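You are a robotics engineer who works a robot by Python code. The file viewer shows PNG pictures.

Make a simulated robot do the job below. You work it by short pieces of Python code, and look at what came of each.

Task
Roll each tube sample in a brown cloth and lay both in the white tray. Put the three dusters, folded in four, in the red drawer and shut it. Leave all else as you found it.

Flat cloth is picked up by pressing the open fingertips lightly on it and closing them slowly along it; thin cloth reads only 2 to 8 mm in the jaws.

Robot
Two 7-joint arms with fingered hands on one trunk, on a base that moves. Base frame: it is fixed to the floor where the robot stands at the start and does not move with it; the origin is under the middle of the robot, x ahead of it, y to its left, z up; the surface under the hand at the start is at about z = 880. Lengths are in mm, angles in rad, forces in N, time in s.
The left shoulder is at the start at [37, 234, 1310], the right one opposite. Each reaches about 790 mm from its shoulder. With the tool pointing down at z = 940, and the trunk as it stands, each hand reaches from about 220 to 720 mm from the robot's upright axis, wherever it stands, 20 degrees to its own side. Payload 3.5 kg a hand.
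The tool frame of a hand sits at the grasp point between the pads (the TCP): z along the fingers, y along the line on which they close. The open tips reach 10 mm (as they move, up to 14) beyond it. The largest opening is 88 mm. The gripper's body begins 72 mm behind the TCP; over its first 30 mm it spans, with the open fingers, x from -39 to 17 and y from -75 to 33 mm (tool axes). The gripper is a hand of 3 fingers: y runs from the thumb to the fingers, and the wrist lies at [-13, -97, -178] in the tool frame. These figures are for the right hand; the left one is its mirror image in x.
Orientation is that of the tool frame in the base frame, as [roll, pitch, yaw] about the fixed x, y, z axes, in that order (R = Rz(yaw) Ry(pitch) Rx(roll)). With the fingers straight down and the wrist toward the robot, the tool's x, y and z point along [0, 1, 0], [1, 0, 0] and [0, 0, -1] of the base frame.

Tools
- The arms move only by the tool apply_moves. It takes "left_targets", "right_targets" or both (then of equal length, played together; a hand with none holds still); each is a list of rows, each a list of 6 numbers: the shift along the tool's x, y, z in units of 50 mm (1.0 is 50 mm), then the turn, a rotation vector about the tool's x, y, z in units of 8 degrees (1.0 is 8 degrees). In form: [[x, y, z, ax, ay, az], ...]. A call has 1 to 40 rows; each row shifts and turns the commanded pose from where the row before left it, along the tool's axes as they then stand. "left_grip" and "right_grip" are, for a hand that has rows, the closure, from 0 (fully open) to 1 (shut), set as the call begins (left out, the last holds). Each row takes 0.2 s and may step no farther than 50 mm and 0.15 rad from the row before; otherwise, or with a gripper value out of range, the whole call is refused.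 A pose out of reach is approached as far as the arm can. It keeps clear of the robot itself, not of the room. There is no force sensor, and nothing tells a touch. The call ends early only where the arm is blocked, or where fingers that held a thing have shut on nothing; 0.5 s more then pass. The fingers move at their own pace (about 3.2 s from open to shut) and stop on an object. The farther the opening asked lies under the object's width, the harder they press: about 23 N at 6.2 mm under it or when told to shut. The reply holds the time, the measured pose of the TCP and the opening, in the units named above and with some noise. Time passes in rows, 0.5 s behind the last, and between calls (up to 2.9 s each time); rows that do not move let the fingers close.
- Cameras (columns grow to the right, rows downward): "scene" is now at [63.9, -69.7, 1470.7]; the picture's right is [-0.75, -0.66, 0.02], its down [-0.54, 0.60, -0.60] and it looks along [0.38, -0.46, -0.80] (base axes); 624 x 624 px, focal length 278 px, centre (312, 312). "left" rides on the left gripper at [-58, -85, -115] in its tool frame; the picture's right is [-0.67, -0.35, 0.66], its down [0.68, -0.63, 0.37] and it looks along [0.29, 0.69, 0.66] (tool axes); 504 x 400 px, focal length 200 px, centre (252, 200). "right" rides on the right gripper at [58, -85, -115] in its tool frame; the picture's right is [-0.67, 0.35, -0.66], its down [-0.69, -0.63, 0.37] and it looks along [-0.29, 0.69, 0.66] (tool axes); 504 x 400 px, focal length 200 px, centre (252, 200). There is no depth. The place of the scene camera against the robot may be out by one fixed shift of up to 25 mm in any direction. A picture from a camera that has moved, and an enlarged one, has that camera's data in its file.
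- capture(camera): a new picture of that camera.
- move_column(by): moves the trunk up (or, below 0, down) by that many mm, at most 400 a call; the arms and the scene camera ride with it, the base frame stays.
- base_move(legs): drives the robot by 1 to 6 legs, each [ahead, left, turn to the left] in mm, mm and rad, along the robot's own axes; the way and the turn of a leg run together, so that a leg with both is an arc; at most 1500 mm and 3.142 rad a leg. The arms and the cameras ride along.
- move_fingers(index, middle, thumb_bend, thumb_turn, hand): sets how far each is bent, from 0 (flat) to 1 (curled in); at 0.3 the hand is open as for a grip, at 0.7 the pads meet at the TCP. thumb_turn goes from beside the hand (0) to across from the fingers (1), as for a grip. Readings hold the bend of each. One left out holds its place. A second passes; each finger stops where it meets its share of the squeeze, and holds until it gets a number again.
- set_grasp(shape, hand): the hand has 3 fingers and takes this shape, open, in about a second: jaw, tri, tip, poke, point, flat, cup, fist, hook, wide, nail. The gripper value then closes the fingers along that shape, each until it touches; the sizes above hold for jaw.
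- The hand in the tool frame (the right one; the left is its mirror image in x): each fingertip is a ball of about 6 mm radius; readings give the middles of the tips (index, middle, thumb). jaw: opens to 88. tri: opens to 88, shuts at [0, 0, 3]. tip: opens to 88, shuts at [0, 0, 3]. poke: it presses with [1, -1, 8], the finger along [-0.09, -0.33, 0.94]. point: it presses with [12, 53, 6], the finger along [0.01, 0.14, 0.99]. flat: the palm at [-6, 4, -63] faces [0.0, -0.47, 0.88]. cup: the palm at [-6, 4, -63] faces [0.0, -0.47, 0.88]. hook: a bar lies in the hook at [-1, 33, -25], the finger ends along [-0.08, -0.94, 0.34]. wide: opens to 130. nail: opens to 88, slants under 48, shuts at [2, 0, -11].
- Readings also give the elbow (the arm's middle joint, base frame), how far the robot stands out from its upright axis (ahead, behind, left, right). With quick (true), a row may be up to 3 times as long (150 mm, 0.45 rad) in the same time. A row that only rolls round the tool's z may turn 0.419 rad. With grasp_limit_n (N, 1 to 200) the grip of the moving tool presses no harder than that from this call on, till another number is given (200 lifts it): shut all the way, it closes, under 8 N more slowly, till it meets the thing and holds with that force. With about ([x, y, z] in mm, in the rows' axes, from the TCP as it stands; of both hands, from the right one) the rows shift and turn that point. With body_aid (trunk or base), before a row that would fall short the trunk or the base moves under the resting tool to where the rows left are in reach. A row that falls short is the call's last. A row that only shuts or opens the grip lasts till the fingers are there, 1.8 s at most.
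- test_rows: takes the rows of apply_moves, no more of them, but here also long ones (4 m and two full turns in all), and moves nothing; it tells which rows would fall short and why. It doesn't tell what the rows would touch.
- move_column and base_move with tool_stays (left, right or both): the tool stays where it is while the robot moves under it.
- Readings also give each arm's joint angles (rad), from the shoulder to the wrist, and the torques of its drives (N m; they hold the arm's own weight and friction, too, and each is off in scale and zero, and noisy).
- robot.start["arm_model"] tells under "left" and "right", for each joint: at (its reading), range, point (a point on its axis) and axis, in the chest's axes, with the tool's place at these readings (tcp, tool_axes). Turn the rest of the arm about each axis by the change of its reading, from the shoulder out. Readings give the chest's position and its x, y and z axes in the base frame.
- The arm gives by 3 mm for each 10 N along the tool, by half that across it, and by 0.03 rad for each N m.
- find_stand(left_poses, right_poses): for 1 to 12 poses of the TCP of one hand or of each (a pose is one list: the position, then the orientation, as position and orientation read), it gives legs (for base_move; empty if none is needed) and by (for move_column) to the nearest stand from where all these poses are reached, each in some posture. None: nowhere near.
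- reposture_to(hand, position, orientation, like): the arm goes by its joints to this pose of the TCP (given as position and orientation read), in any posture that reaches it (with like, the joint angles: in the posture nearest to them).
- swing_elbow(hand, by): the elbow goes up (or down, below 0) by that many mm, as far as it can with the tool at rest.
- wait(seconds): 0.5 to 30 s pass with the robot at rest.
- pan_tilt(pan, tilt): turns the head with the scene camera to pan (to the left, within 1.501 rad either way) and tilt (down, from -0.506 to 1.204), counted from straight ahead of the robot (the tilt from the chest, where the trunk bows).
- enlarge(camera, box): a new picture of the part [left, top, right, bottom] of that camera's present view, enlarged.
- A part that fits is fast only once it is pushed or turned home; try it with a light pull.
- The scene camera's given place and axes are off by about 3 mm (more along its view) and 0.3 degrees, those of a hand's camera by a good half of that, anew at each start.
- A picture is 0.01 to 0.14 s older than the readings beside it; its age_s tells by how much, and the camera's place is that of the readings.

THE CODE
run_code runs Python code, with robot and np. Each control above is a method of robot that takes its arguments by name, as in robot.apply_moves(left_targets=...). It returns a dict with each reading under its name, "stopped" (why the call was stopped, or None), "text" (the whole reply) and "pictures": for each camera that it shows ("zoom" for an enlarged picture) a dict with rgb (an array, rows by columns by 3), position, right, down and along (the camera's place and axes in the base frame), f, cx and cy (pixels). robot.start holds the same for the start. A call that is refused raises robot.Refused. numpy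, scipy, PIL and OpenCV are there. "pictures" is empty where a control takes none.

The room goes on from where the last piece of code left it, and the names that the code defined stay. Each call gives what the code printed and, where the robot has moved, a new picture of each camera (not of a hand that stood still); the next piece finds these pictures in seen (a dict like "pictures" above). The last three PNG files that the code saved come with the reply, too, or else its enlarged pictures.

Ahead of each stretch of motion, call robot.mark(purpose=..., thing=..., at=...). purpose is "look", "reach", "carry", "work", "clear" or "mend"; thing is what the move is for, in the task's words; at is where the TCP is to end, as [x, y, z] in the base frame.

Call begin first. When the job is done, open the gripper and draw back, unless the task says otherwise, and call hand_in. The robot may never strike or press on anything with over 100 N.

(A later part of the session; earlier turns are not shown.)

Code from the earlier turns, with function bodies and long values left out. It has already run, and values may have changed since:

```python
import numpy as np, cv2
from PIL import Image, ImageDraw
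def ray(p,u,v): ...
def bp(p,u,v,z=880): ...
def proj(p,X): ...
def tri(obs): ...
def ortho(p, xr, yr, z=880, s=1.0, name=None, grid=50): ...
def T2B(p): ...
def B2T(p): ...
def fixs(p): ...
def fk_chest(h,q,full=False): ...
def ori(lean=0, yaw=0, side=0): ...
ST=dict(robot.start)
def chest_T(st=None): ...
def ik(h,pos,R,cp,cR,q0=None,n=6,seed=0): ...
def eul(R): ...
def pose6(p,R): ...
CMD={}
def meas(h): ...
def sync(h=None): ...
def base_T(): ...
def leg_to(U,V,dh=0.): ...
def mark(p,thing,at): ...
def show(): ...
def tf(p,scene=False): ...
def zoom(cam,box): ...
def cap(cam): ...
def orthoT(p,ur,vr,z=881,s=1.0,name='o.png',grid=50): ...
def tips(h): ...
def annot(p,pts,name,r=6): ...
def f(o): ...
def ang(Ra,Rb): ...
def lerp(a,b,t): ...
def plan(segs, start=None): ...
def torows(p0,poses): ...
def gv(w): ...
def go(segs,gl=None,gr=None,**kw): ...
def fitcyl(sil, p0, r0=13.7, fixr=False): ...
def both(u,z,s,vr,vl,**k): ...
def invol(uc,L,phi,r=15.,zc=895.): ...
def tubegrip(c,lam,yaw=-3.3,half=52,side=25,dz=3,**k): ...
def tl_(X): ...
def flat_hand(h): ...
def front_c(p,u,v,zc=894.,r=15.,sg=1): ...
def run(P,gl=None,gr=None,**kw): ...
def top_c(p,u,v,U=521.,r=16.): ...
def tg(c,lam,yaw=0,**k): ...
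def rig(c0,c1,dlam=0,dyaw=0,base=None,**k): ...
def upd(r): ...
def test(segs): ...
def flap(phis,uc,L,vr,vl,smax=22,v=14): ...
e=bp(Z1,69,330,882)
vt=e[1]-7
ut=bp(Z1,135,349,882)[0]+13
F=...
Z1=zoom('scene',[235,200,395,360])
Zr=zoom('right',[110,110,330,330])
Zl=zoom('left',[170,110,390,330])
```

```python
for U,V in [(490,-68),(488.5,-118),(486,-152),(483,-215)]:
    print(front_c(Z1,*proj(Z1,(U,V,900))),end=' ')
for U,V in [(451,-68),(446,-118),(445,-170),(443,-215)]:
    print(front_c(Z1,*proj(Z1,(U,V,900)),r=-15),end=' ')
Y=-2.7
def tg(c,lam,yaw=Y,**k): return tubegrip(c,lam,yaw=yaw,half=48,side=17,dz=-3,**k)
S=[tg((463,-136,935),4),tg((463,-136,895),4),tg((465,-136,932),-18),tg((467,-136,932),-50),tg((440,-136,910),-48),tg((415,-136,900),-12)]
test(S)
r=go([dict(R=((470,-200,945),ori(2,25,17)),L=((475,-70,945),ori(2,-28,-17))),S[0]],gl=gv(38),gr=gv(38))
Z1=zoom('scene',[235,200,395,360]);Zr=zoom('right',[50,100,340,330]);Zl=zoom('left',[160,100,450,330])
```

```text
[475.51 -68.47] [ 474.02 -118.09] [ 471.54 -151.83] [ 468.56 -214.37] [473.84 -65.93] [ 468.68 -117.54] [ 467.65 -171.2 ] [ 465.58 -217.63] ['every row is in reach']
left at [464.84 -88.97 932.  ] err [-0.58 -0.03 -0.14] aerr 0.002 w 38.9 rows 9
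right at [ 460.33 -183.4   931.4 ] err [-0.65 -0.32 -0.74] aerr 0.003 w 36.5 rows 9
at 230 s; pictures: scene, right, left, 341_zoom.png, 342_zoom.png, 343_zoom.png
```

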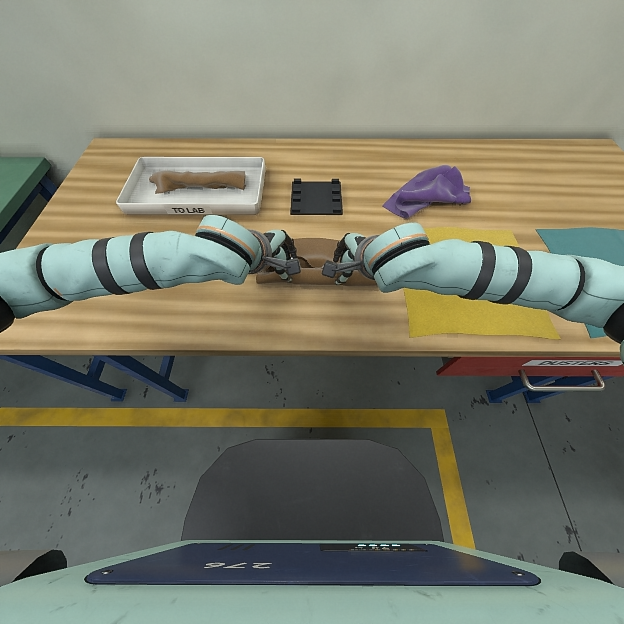

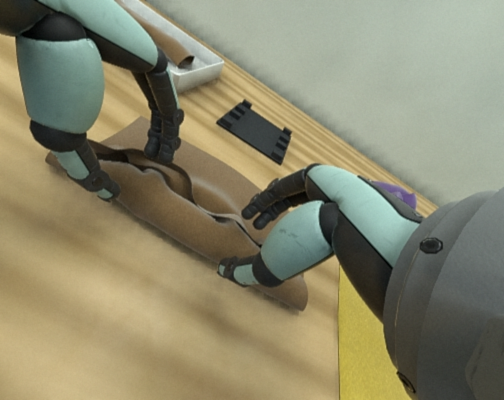

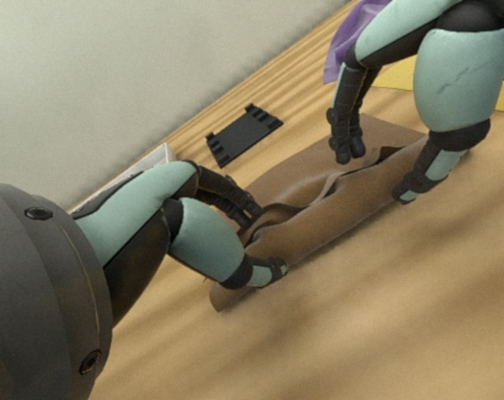

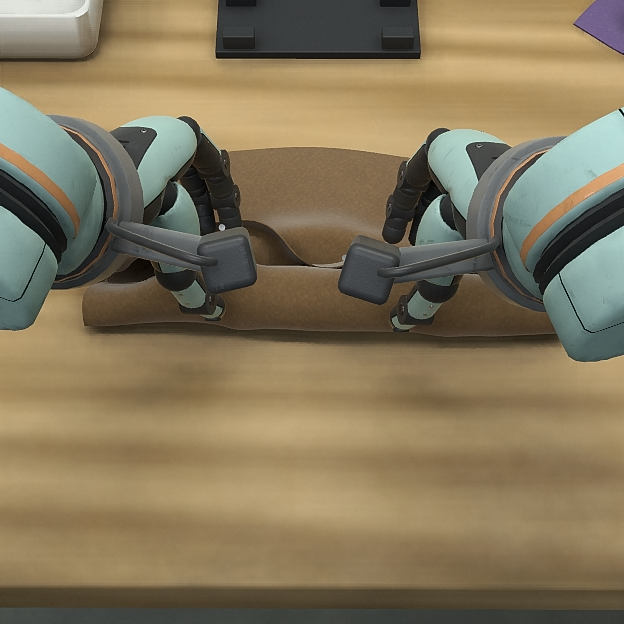

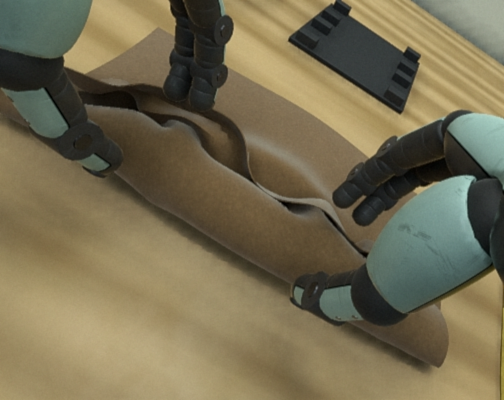

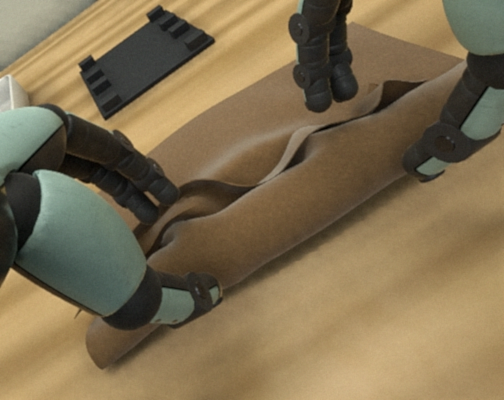

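```python
r=go([tg((465,-136,916),4,v=10),tg((471,-136,904),4,v=6),tg((471,-136,896.5),4,v=5)])
e=max(meas(h)[0][2]-CMD[h][0][2] for h in CMD)
if e<3.5:
    r=go([tg((471,-136,895.5),4,n=2),tg((471,-136,894.5),4,n=1),tg((471,-136,894.5),4,n=3)],gl=1.0,gr=1.0,grasp_limit_n=16)
    print(tips('left'),tips('right'))
    mark('work','tube sample in brown cloth',(420,-184,897))
    r=go([tg((471,-136,915),-4,v=6)])
    print(tips('left'),tips('right'))
Z1=zoom('scene',[235,200,395,360]);Zr=zoom('right',[50,100,340,330]);Zl=zoom('left',[160,100,450,330])
```

```text
left at [472.44 -88.97 893.5 ] err [-0.98 -0.03 -0.14] aerr 0.001 w 38.9 rows 7
right at [ 468.15 -183.43  893.5 ] err [-0.83 -0.35 -0.14] aerr 0.003 w 36.8 rows 7
left at [472.18 -88.86 892.6 ] err [-1.24  0.08  0.96] aerr 0.002 w 19.4 rows 6
right at [ 468.28 -183.49  893.  ] err [-0.7  -0.41  1.36] aerr 0.006 w 21.5 rows 6
[[487.65 -96.45 891.7 ]
 [488.   -81.89 889.  ]
 [452.1  -89.17 888.25]] [[ 485.59 -177.8   891.38]
 [ 484.37 -192.4   888.59]
 [ 449.12 -181.87  889.67]]
left at [472.78 -88.74 911.5 ] err [-0.24  0.18 -0.64] aerr 0.008 w 19.1 rows 4
right at [ 468.14 -183.11  911.8 ] err [-0.44 -0.05 -0.34] aerr 0.007 w 19.4 rows 4
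[[488.   -96.31 908.55]
 [486.59 -80.51 905.36]
 [453.59 -88.29 910.77]] [[ 484.05 -178.09  908.76]
 [ 483.85 -191.25  904.2 ]
 [ 448.72 -181.29  911.2 ]]
at 236 s; pictures: scene, right, left, 348_zoom.png, 349_zoom.png, 350_zoom.png
```

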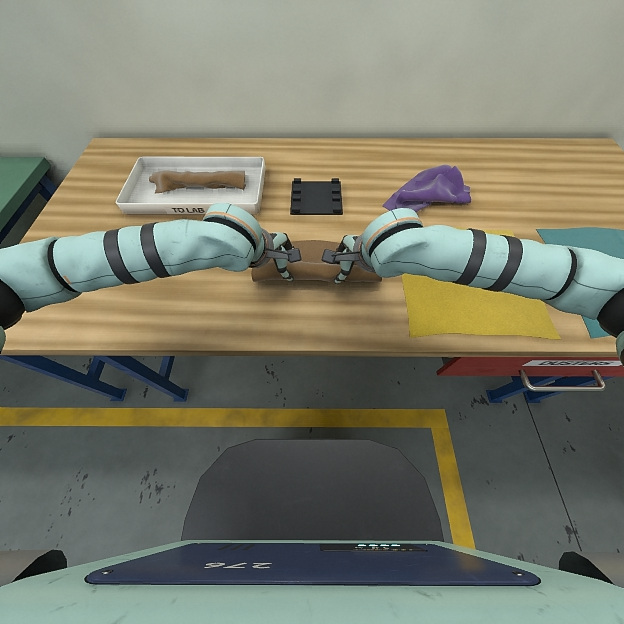

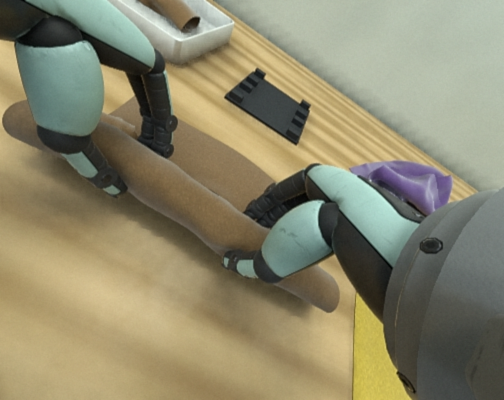

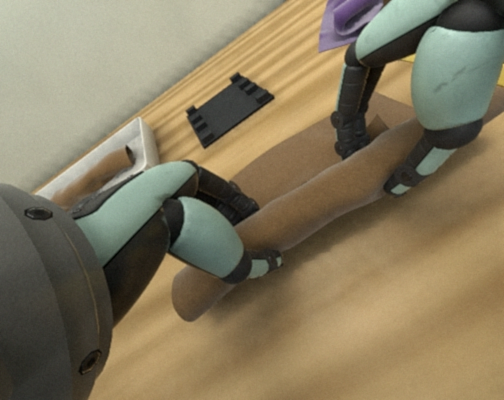

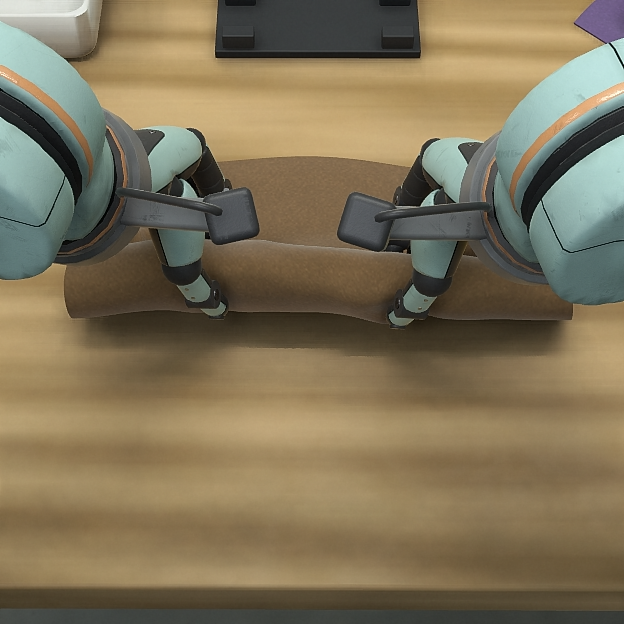

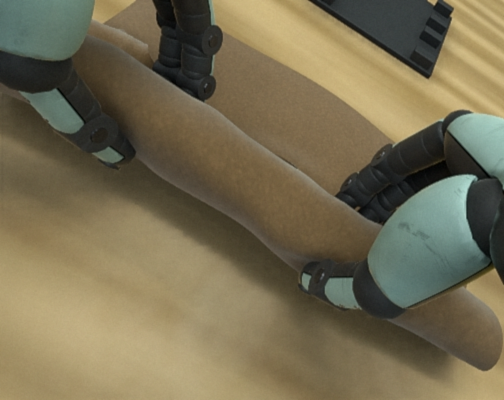

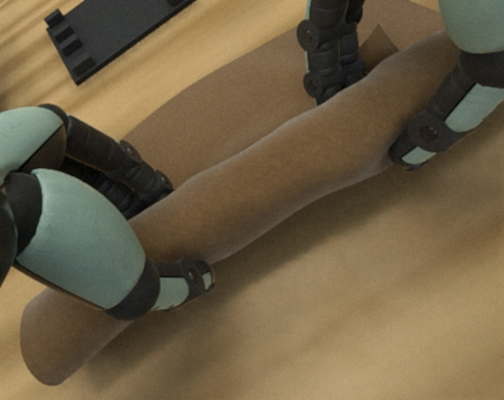

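```python
r=go([tg((478,-136,938),-20,v=7,w=0.07),tg((486,-136.5,936),-52,v=7,w=0.075)])
print(ST['left_fingertips'],ST['right_fingertips'])
Z1=zoom('scene',[235,190,395,350]);Zr=zoom('right',[50,100,340,330]);Zl=zoom('left',[160,100,450,330])
print(bp(Z1,310,200,881))
```

```text
left at [485.8  -89.79 933.4 ] err [-0.17 -0.47 -0.83] aerr 0.006 w 18.6 rows 12
right at [ 481.18 -183.94  933.6 ] err [-0.34 -0.48 -0.63] aerr 0.003 w 18.6 rows 12
[[-4.6, 16.8, 3.8], [10.0, 13.8, 2.4], [-0.1, -17.5, 2.0]] [[4.2, 15.8, 3.5], [-9.7, 15.3, 4.2], [-0.8, -17.7, 2.0]]
[ 584.11 -136.45  881.  ]
at 239 s; pictures: scene, right, left, 353_zoom.png, 354_zoom.png, 355_zoom.png
```

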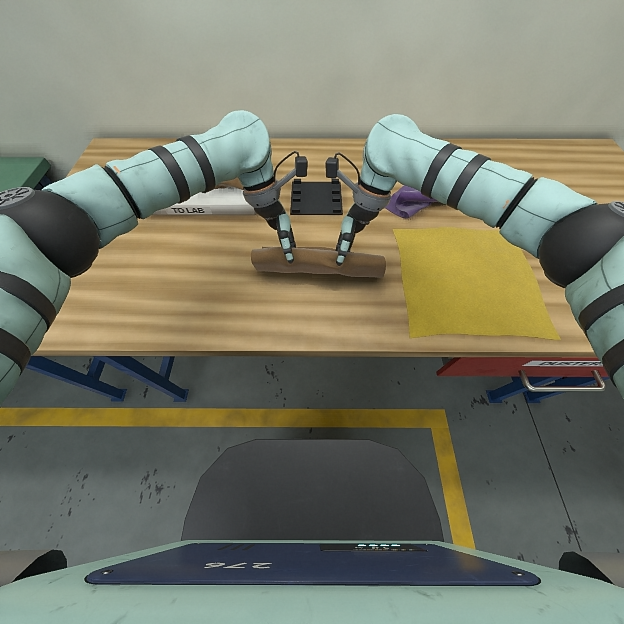

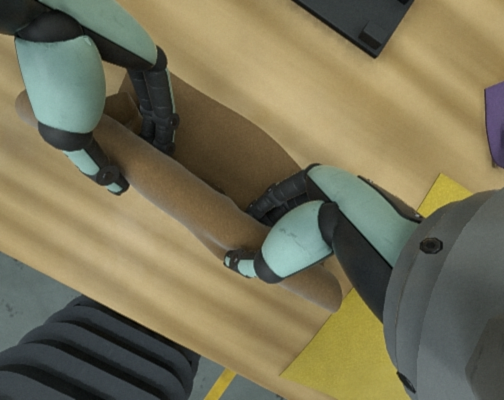

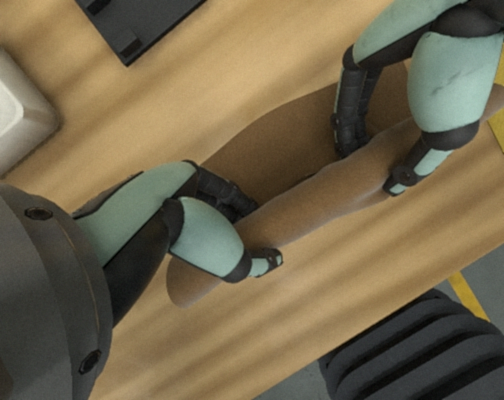

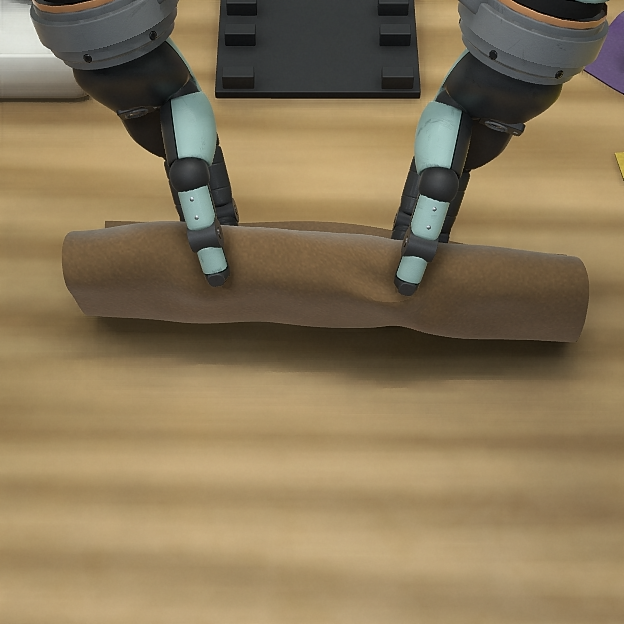

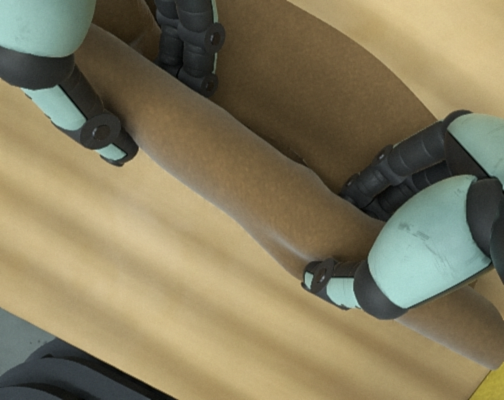

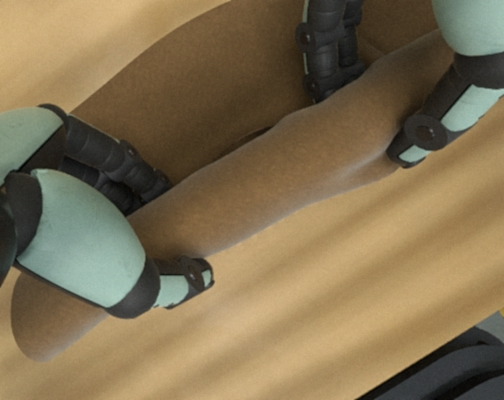

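```python
Zr2=zoom('right',[90,70,270,230]);Zl2=zoom('left',[240,100,420,240])
print(tri([(Zr,300,160),(Zl,268,128)]),bp(Zr,300,160,884),bp(Zl,262,131,884))
print(Zr['position'],Zl['position'])
print(bp(Z1,105,221,881),bp(Z1,300,221,881))
```

```text
(array([ 499.48, -152.58,  915.71]), array([1.14, 1.14])) [ 494.82 -150.32  884.  ] [ 492.52 -156.57  884.  ]
[ 530.56 -164.69 1078.6 ] [ 531.13 -113.45 1078.6 ]
[567.1  -15.83 881.  ] [ 567.42 -130.54  881.  ]
at 239 s; pictures: 357_zoom.png, 358_zoom.png
```

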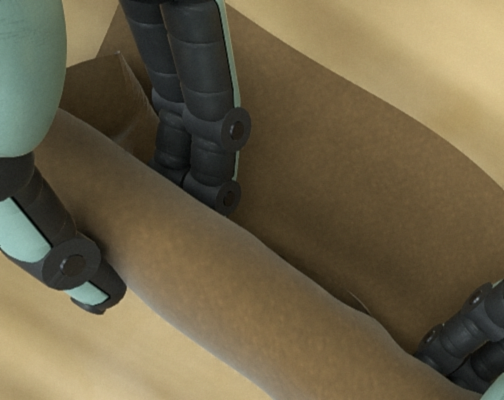

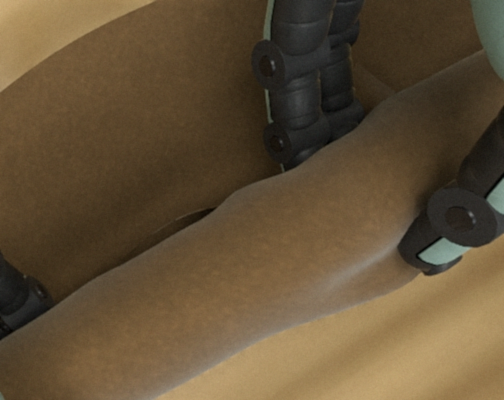

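```python
S=[tg((505,-137.5,925),-48,v=7),tg((524,-138.4,909),-40,v=7),tg((530,-138.7,903),-14,v=5,w=0.09)]
test(S)
r=go(S)
print(ST['left_fingertips'],ST['right_fingertips'])
Z1=zoom('scene',[235,190,395,350]);Zr=zoom('right',[50,100,340,330]);Zl=zoom('left',[160,100,450,330])
```

```text
['every row is in reach']
left at [531.38 -92.4  900.3 ] err [-0.14 -0.8   0.08] aerr 0.005 w 18.0 rows 14
right at [ 526.69 -186.36  899.7 ] err [-0.39 -0.63 -0.52] aerr 0.007 w 19.1 rows 14
[[-4.8, 15.4, 4.5], [10.4, 13.3, 3.2], [-0.2, -17.3, 2.5]] [[4.2, 15.8, 3.5], [-8.9, 15.6, 4.4], [-0.8, -17.7, 2.0]]
at 243 s; pictures: scene, right, left, 361_zoom.png, 362_zoom.png, 363_zoom.png
```

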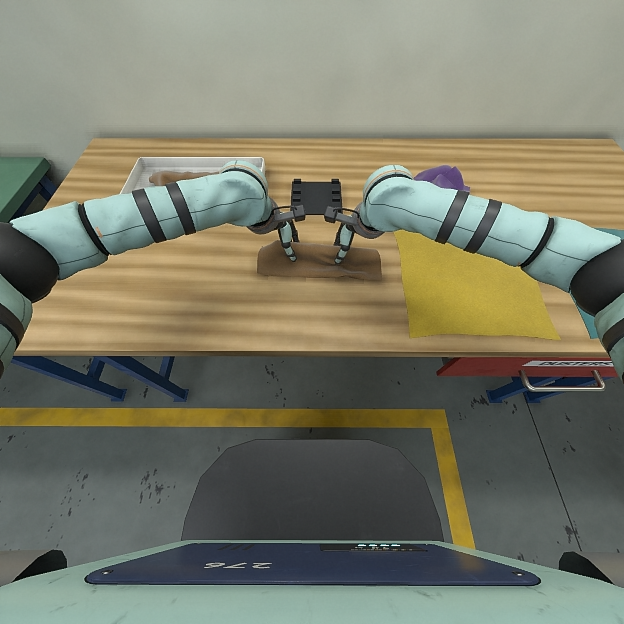

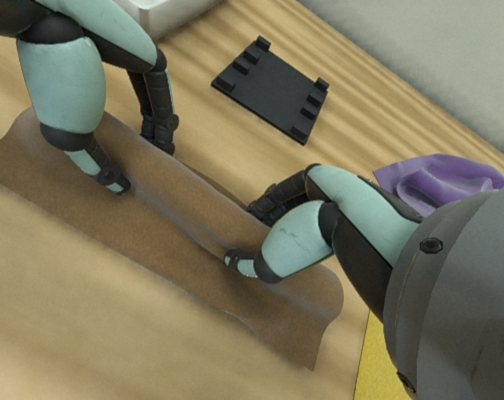

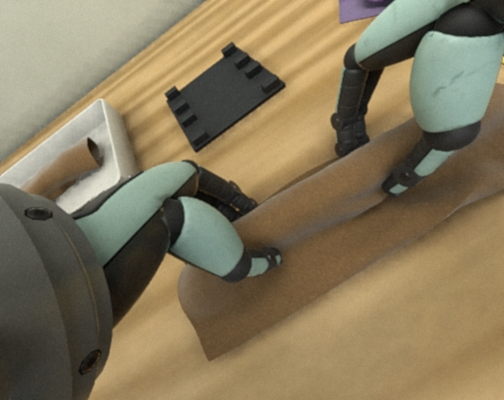

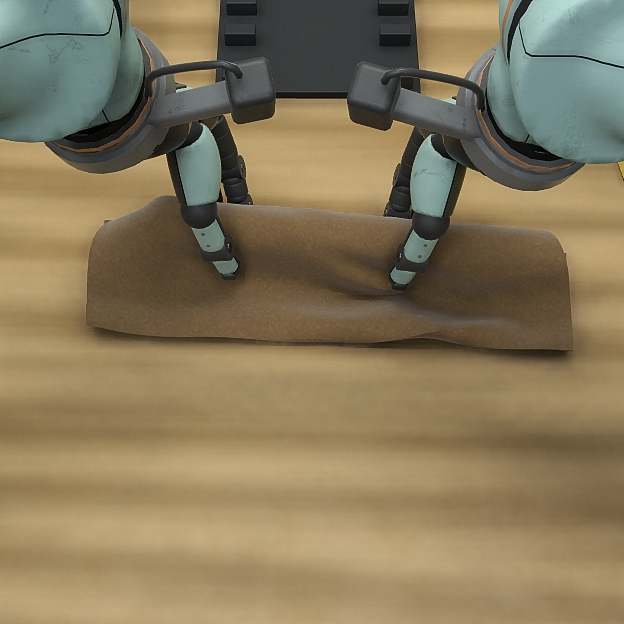

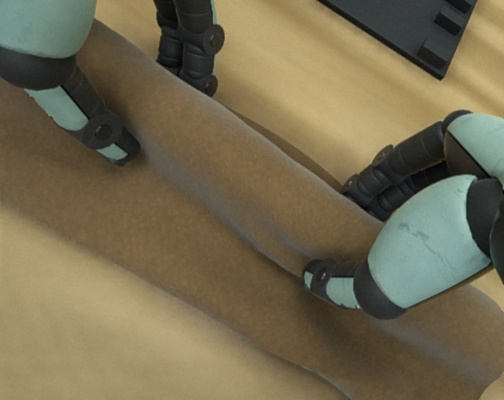

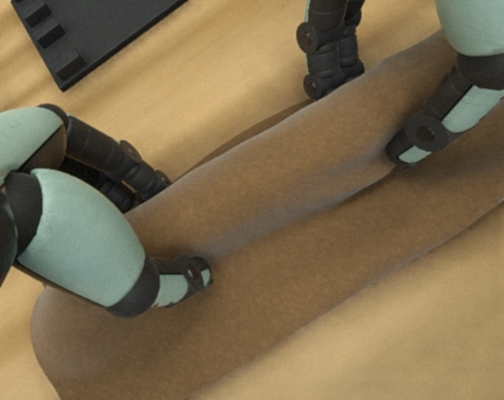

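```python
r=go([tg((522,-138.3,902),-14,v=5),tg((430,-134,902),-14,v=11)])
print(ST['left_fingertips'],ST['right_fingertips'])
Z1=zoom('scene',[235,210,395,370]);Zr=zoom('right',[50,100,340,330]);Zl=zoom('left',[160,100,450,330])
orthoT(Z1,(380,610),(-290,30),881,2.5,'o.png',20);Image.fromarray(Zr['rgb']).save('a1.png');Image.fromarray(Zl['rgb']).save('a2.png')
```

```text
left at [431.2  -87.39 898.8 ] err [-0.33 -0.5  -0.42] aerr 0.006 w 17.7 rows 11
right at [ 426.7  -181.29  898.7 ] err [-0.39 -0.25 -0.52] aerr 0.009 w 19.1 rows 11
[[-4.8, 15.4, 4.5], [10.4, 13.3, 3.2], [-0.2, -17.3, 2.5]] [[4.2, 15.8, 3.5], [-9.2, 14.9, 3.9], [-0.8, -17.7, 2.0]]
at 245 s; pictures: scene, right, left, o.png, a1.png, a2.png
```

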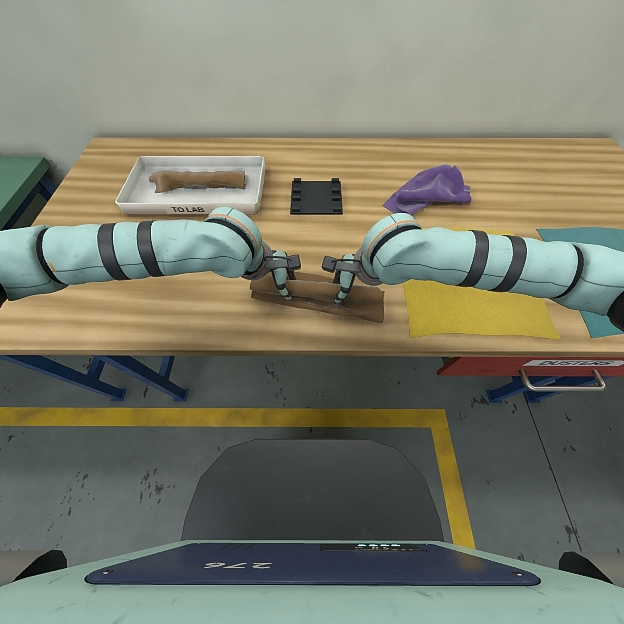

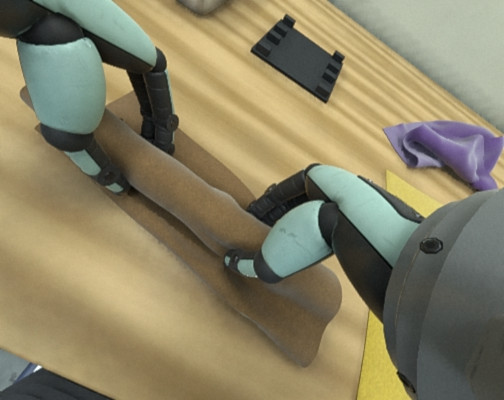

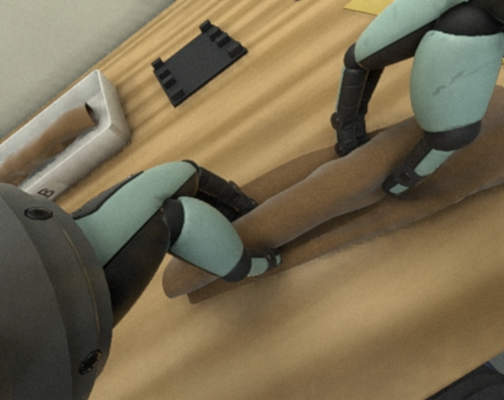

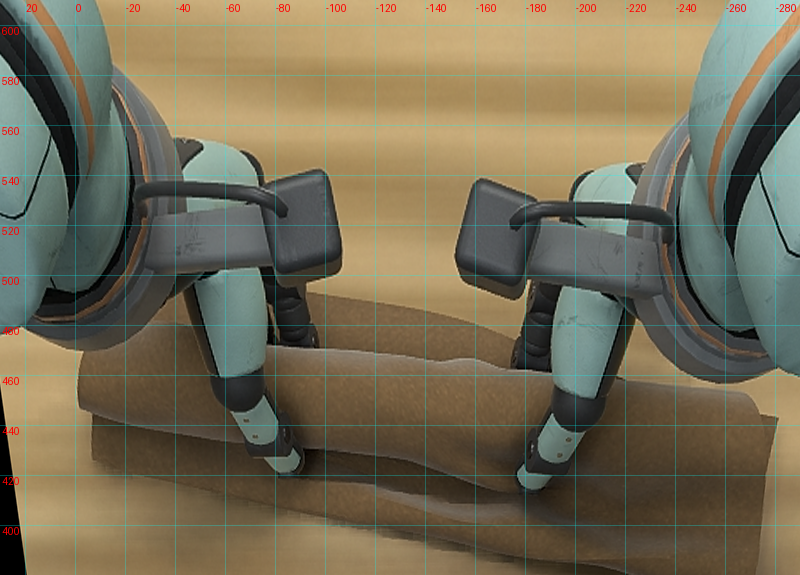

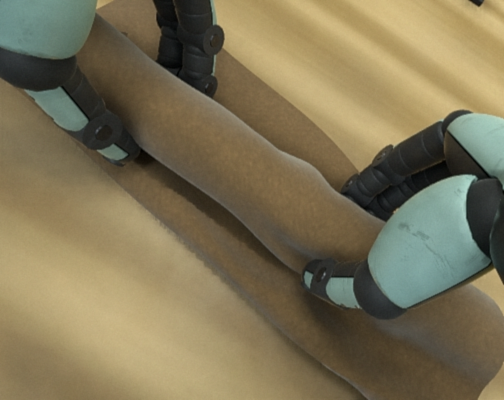

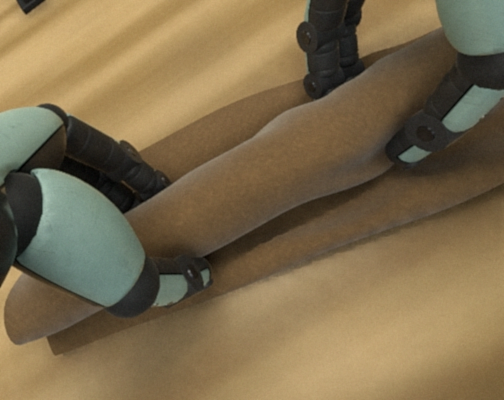

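```python
mark('mend','tube sample in brown cloth',(385,-180,897))
r=go([tg((436,-134,912),-32,v=6,w=0.08),tg((438,-134,921),-48,v=6,w=0.08)])
print(ST['left_fingertips'],ST['right_fingertips'])
Z1=zoom('scene',[235,210,405,380]);Zr=zoom('right',[10,60,400,370]);Zl=zoom('left',[110,60,500,370])
orthoT(Z1,(340,570),(-300,30),881,2.5,'o.png',20);Image.fromarray(Zr['rgb']).save('a1.png');Image.fromarray(Zl['rgb']).save('a2.png')
```

```text
left at [438.31 -87.26 918.2 ] err [ 0.22 -0.43 -0.88] aerr 0.007 w 18.0 rows 8
right at [ 434.   -181.09  917.9 ] err [ 0.35 -0.12 -1.18] aerr 0.007 w 19.1 rows 8
[[-4.8, 15.4, 4.5], [10.4, 13.3, 3.2], [-0.2, -17.3, 2.5]] [[4.2, 15.8, 3.5], [-9.2, 14.9, 3.9], [-0.8, -17.7, 2.0]]
at 247 s; pictures: scene, right, left, o.png, a1.png, a2.png
```

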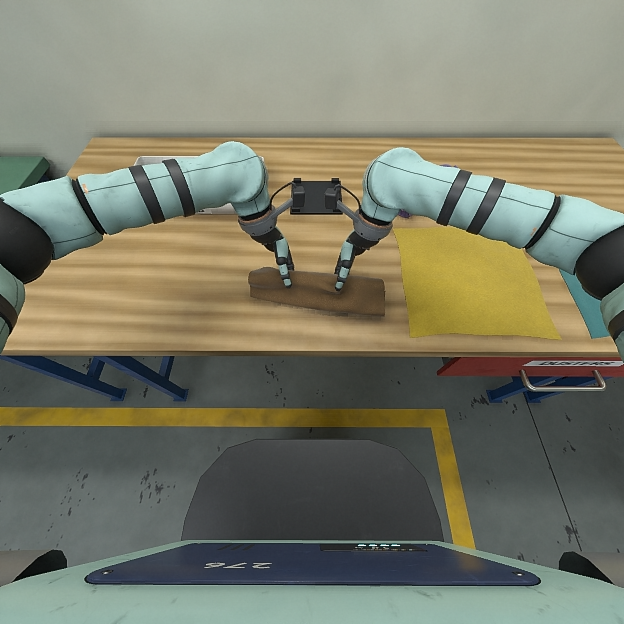

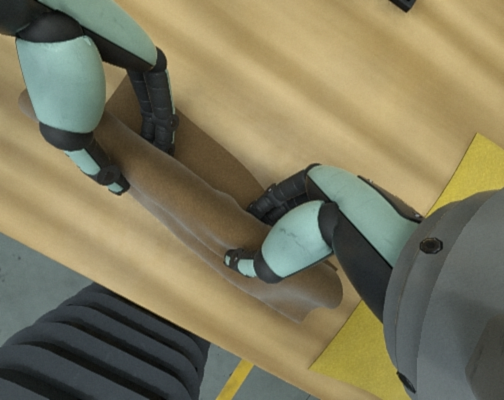

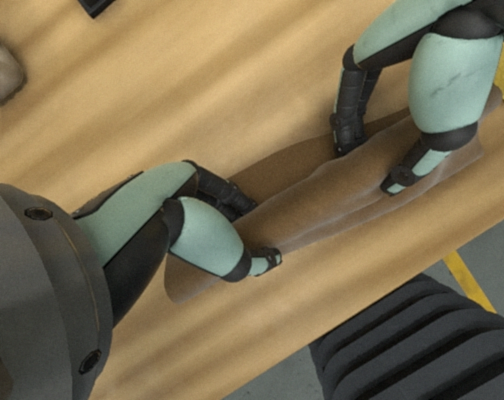

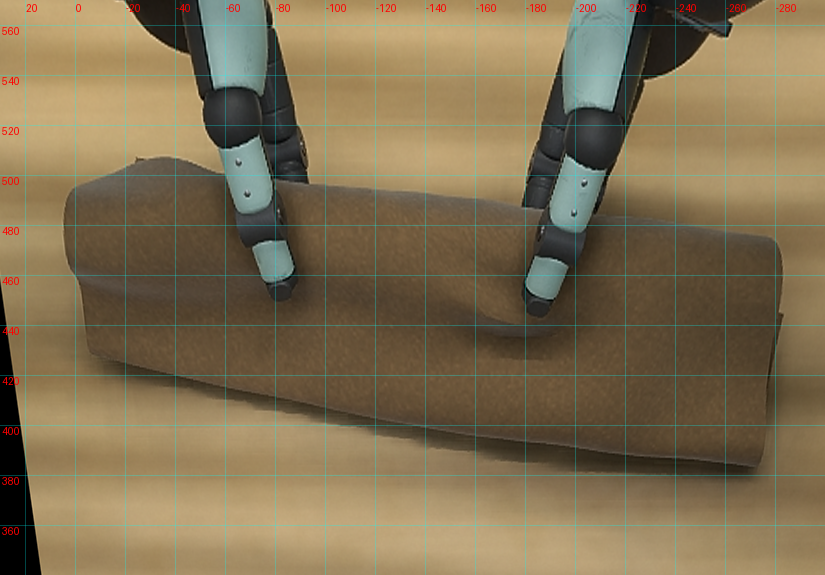

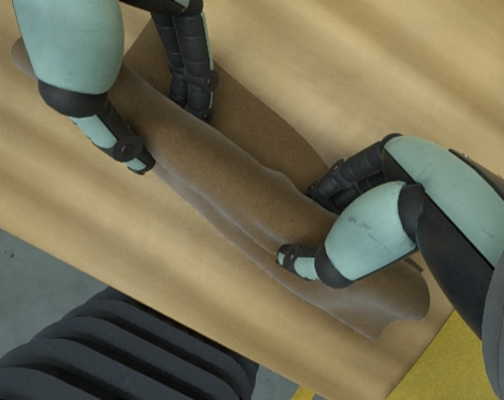

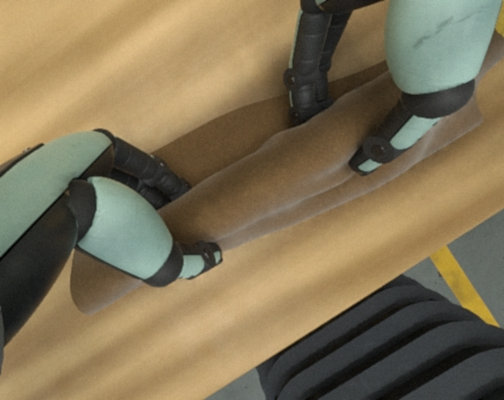

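```python
def lowtip(s):
    return [min((s[k][0]+np.array(ST[h+'_fingertips'])@s[k][1].T)[:,2]) for h,k in(('left','L'),('right','R'))]
print(lowtip(tg((436,-134,903),-38)))
zc=903+886.3-max(lowtip(tg((436,-134,903),-38)))
S=[tg((434,-134,zc+4),-38,v=6),tg((434,-134,zc),-38,v=3),tg((524,-138,zc),-38,v=13)]
test(S)
r=go(S)
Z1=zoom('scene',[235,190,405,360]);Zr=zoom('right',[10,60,400,370]);Zl=zoom('left',[110,60,500,370])
orthoT(Z1,(420,650),(-300,30),881,2.5,'o.png',20);Image.fromarray(Zr['rgb']).save('a1.png');Image.fromarray(Zl['rgb']).save('a2.png')
```

```text
[np.float64(887.7434388106719), np.float64(886.5073460050002)]
['every row is in reach']
left at [523.08 -91.37 900.7 ] err [-1.38 -0.53  1.4 ] aerr 0.003 w 17.4 rows 12
right at [ 519.06 -185.41  901.  ] err [-0.96 -0.42  1.7 ] aerr 0.005 w 18.6 rows 12
at 250 s; pictures: scene, right, left, o.png, a1.png, a2.png
```

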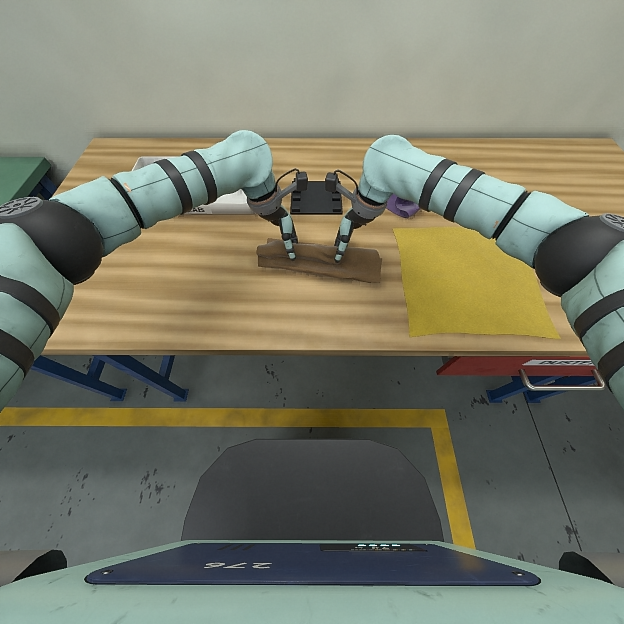

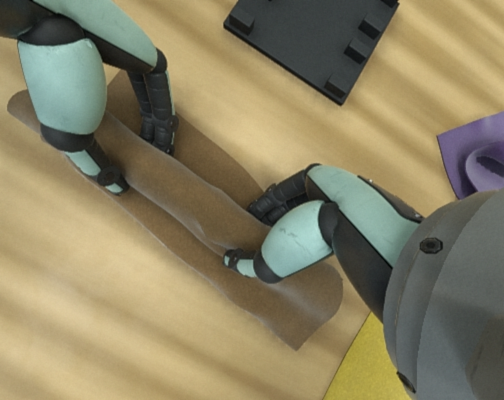

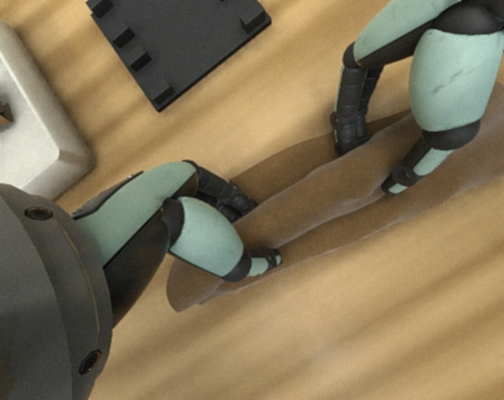

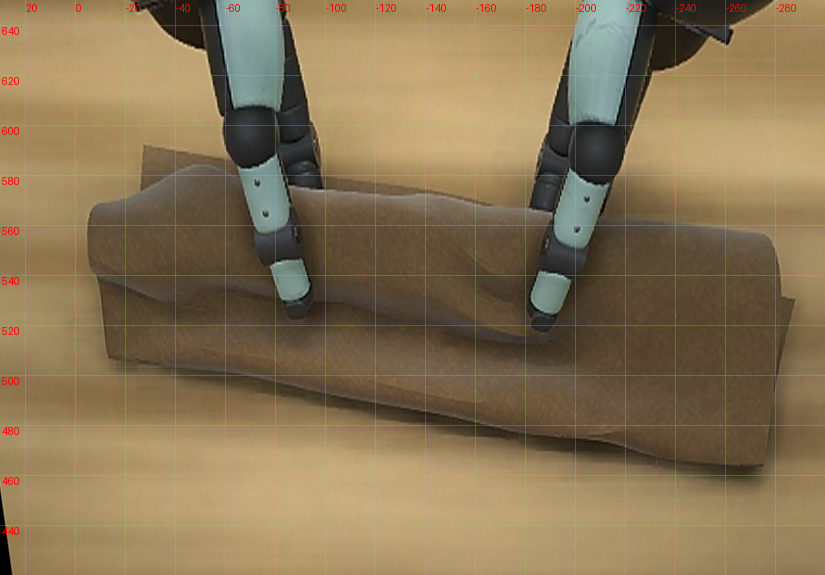

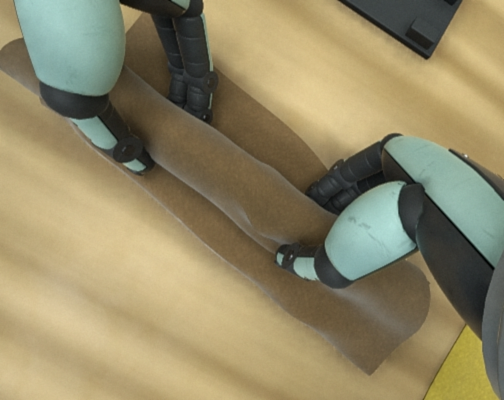

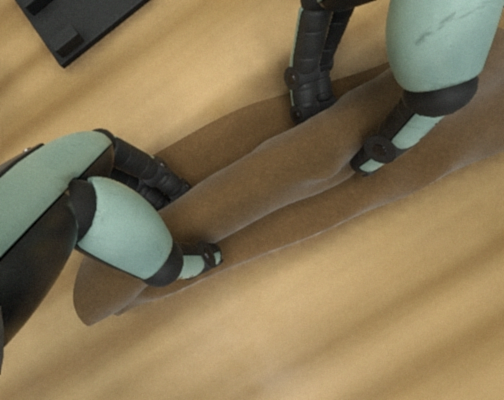

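```python
r=go([tg((521,-138,912),-42,v=5),tg((512,-138,920),-46,v=6),tg((450,-137,918),-46,-6,v=9)])
print(ST['left_fingertips'],ST['right_fingertips'])
Z1=zoom('scene',[235,200,405,370]);Zr=zoom('right',[10,60,400,370]);Zl=zoom('left',[110,60,500,370])
orthoT(Z1,(390,620),(-300,30),881,2.5,'o.png',20);Image.fromarray(Zr['rgb']).save('a1.png');Image.fromarray(Zl['rgb']).save('a2.png')
```

```text
left at [452.36 -90.17 915.6 ] err [-0.51 -0.25 -0.41] aerr 0.004 w 17.4 rows 14
right at [ 443.22 -183.69  915.6 ] err [ 0.2  -0.04 -0.41] aerr 0.005 w 18.6 rows 14
[[-5.2, 15.1, 4.1], [9.9, 11.1, 2.2], [-0.2, -17.3, 2.5]] [[3.9, 16.2, 2.7], [-9.2, 15.1, 3.4], [0.7, -17.3, 1.4]]
at 254 s; pictures: scene, right, left, o.png, a1.png, a2.png
```

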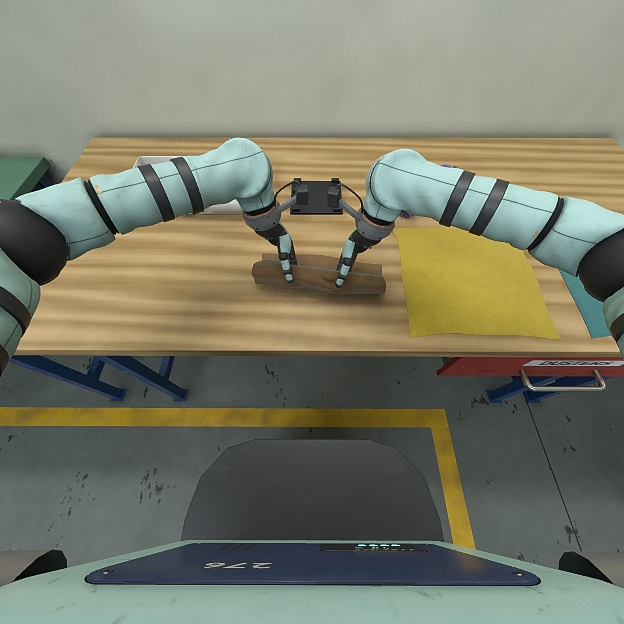

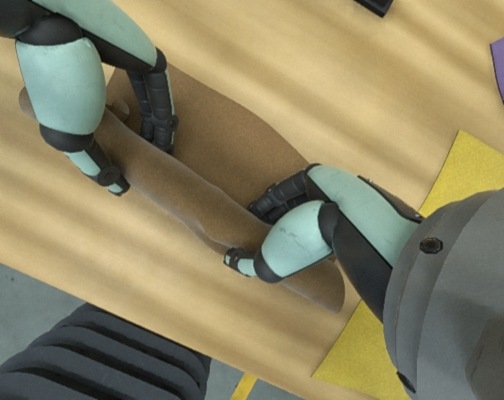

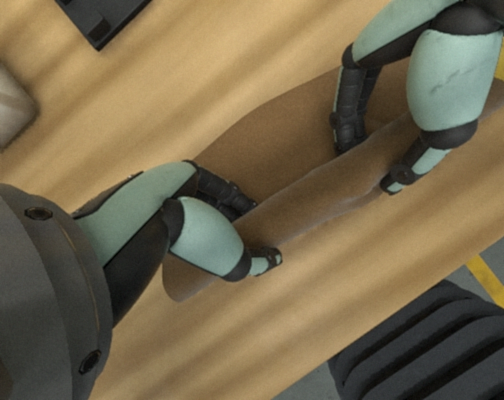

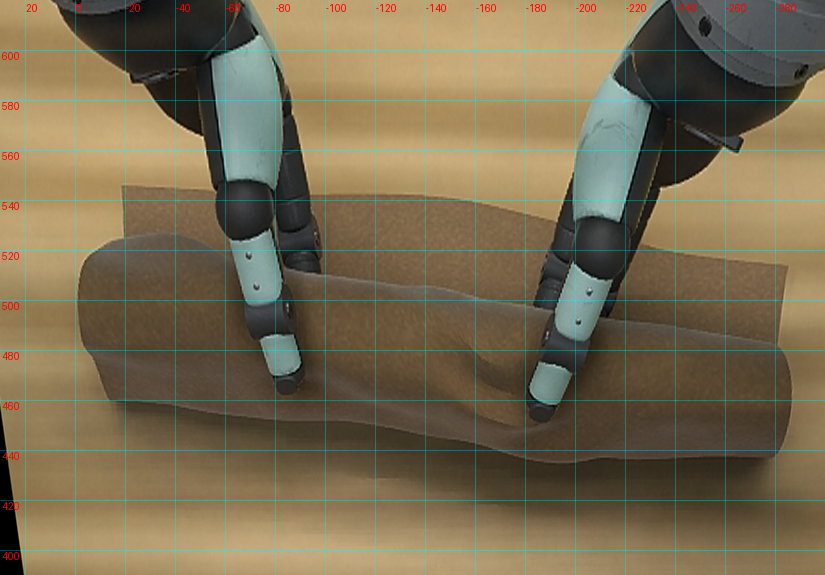

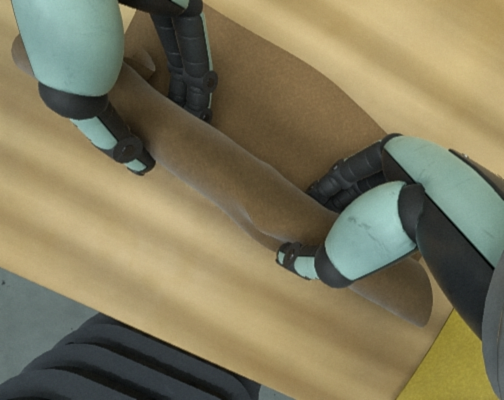

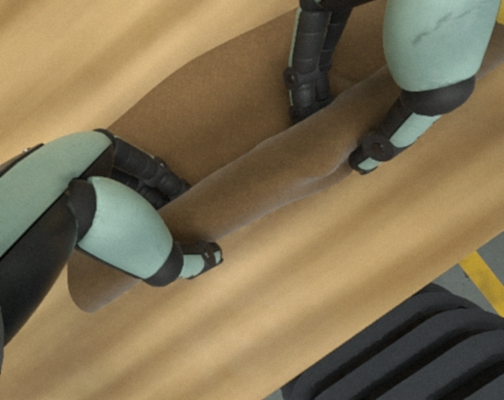

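```python
S=[tg((436,-136,908),-38,-6,v=6),tg((420,-135,902.5),-14,-6,v=5,w=0.09),tg((414,-135,897.5),-7,-6,v=4)]
print([lowtip(s) for s in S])
r=go(S)
Z0=zoom('scene',[235,210,405,380])
r=go([tg((414,-135,897.5),-7,-6,n=6)],gl=gv(42),gr=gv(42),grasp_limit_n=200)
r=go([tg((416,-135,925),-7,-6,v=12)])
mark('reach','tube sample in brown cloth',(345,-130,853))
r=go([dict(R=((420,-215,945),ori(-3,5,12)),L=((425,-60,945),ori(0,-8,-12)),v=25),dict(R=((460,-370,965),ori(0,40,0)),L=((372,-95,935),ori(15,-6,0)))])
r=flat_hand('left')
Zr=zoom('right',[20,0,270,200]);Z2=zoom('scene',[235,210,405,380])
orthoT(Z2,(350,580),(-300,30),900,2.5,'o.png',20);Image.fromarray(Zr['rgb']).save('a1.png')
show()
```

```text
[[np.float64(894.5511435058048), np.float64(891.7610029256472)], [np.float64(892.181093732449), np.float64(890.2985089596799)], [np.float64(888.3386270778238), np.float64(886.9152724650704)]]
left at [417.65 -88.89 894.9 ] err [-0.93 -0.79  0.25] aerr 0.007 w 17.4 rows 10
right at [ 408.54 -182.19  894.8 ] err [-0.19 -0.36  0.15] aerr 0.006 w 18.8 rows 10
left at [417.36 -88.68 897.2 ] err [-1.22 -0.59  2.55] aerr 0.004 w 42.6 rows 6
right at [ 407.6  -181.69  896.7 ] err [-1.13  0.14  2.05] aerr 0.006 w 42.6 rows 6
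left at [419.22 -88.51 922.4 ] err [-1.36 -0.41  0.25] aerr 0.006 w 42.6 rows 3
right at [ 409.75 -181.73  922.4 ] err [-0.97  0.1   0.25] aerr 0.007 w 42.6 rows 3
left at [371.2  -96.13 934.9 ] err [-0.8  -1.13 -0.1 ] aerr 0.003 w 42.6 rows 8
right at [ 459.31 -370.52  964.5 ] err [-0.69 -0.52 -0.5 ] aerr 0.007 w 42.6 rows 8
base [ -21.06 -137.93    0.01] chest [ -17.86 -135.11 1187.8 ] bow 5.8 t 262.8 out [530.0, 260.0, 410.0, 570.0]
left [371.08 -96.39 934.9 ] z [ 0.26 -0.03 -0.97] y [ 0.96 -0.1   0.26] w 120.9 q [ 1.2   0.66 -1.42  2.35  1.01 -2.19  2.5 ] elb [ 302.25  209.8  1096.  ]
right [ 459.49 -370.99  964.3 ] z [-0.    0.01 -1.  ] y [0.77 0.64 0.  ] w 42.6 q [ 1.1   1.42 -1.13  2.01  1.61 -0.87  0.45] elb [ 185.39 -635.56 1199.  ]
at 263 s; pictures: scene, right, left, o.png, a1.png
```

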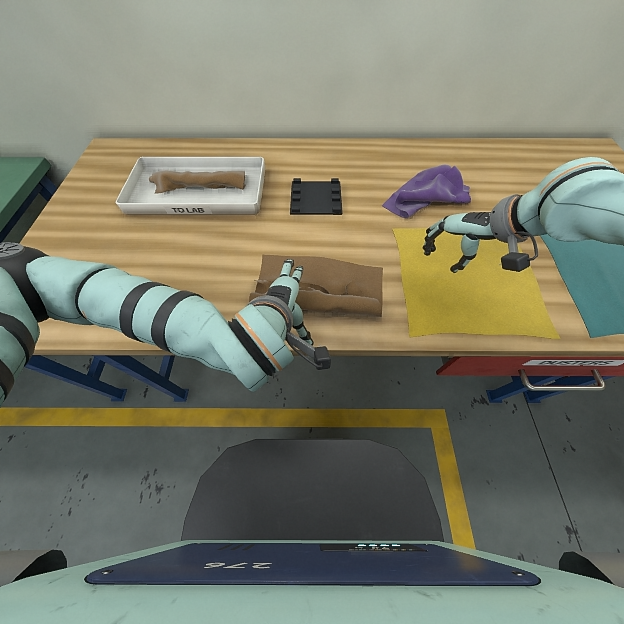

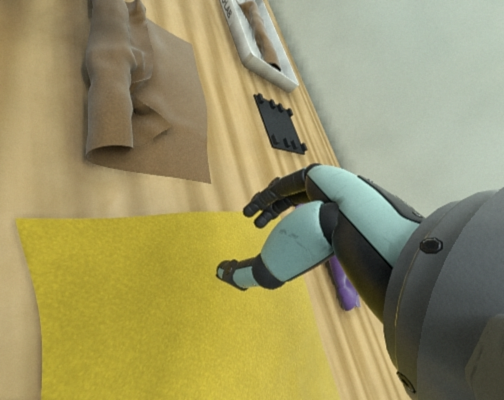

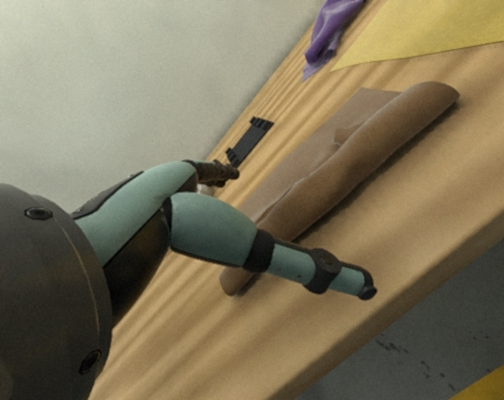

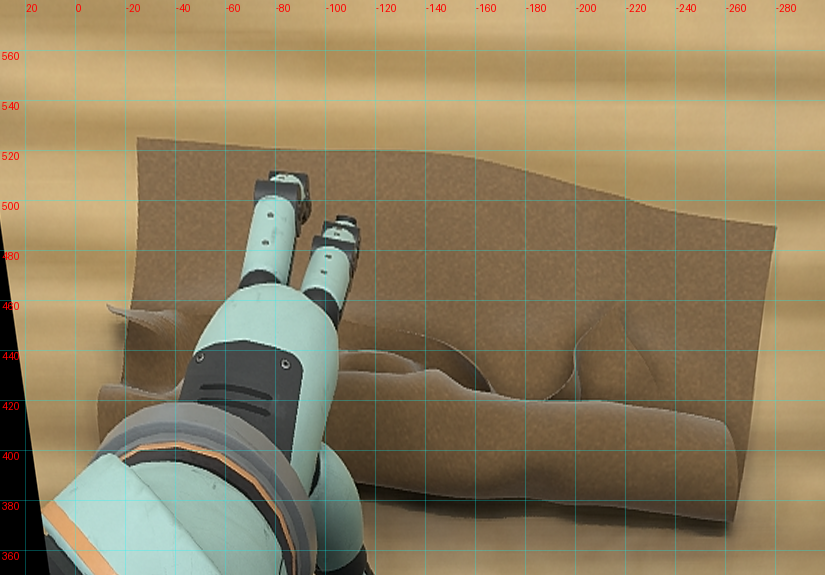

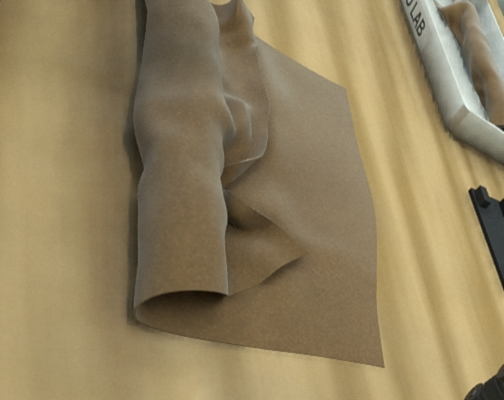

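```python
RF=ori(26.5,-6)
S=[dict(L=((342,-126,900),RF),v=12),dict(L=((338,-128,872),RF),v=12),dict(L=((338,-128,852),RF),v=7),dict(L=((408,-135.3,844),RF),v=9)]
test(S)
r=go(S[:1]);print(ST['left_bend'])
if ST['left_bend'][3]>0.1: r=upd(robot.wait(seconds=0.8))
print(ST['left_bend'],ST['left_fingertips'])
mark('work','tube sample in brown cloth',(510,-146,845))
r=go(S[1:])
print(tips('left'))
Zr=zoom('right',[20,0,270,200]);Z2=zoom('scene',[235,210,405,380])
orthoT(Z2,(350,580),(-300,30),900,2.5,'o.png',20);Image.fromarray(Zr['rgb']).save('a1.png')
```

```text
['every row is in reach']
left at [ 341.51 -126.43  900.7 ] err [-0.49 -0.43  0.7 ] aerr 0.006 w 134.8 rows 5
[0.0, 0.0, 0.16, 0.05]
[0.0, 0.0, 0.16, 0.05] [[-9.6, 80.6, -19.6], [8.9, 90.6, -16.4], [-90.3, -36.0, -70.2]]
left at [ 406.92 -137.03  850.1 ] err [-1.08 -1.73  6.1 ] aerr 0.024 w 137.5 rows 14
[[ 469.7  -154.44  914.37]
 [ 478.22 -134.95  908.28]
 [ 331.04 -220.43  899.32]]
at 268 s; pictures: scene, left, o.png, a1.png
```

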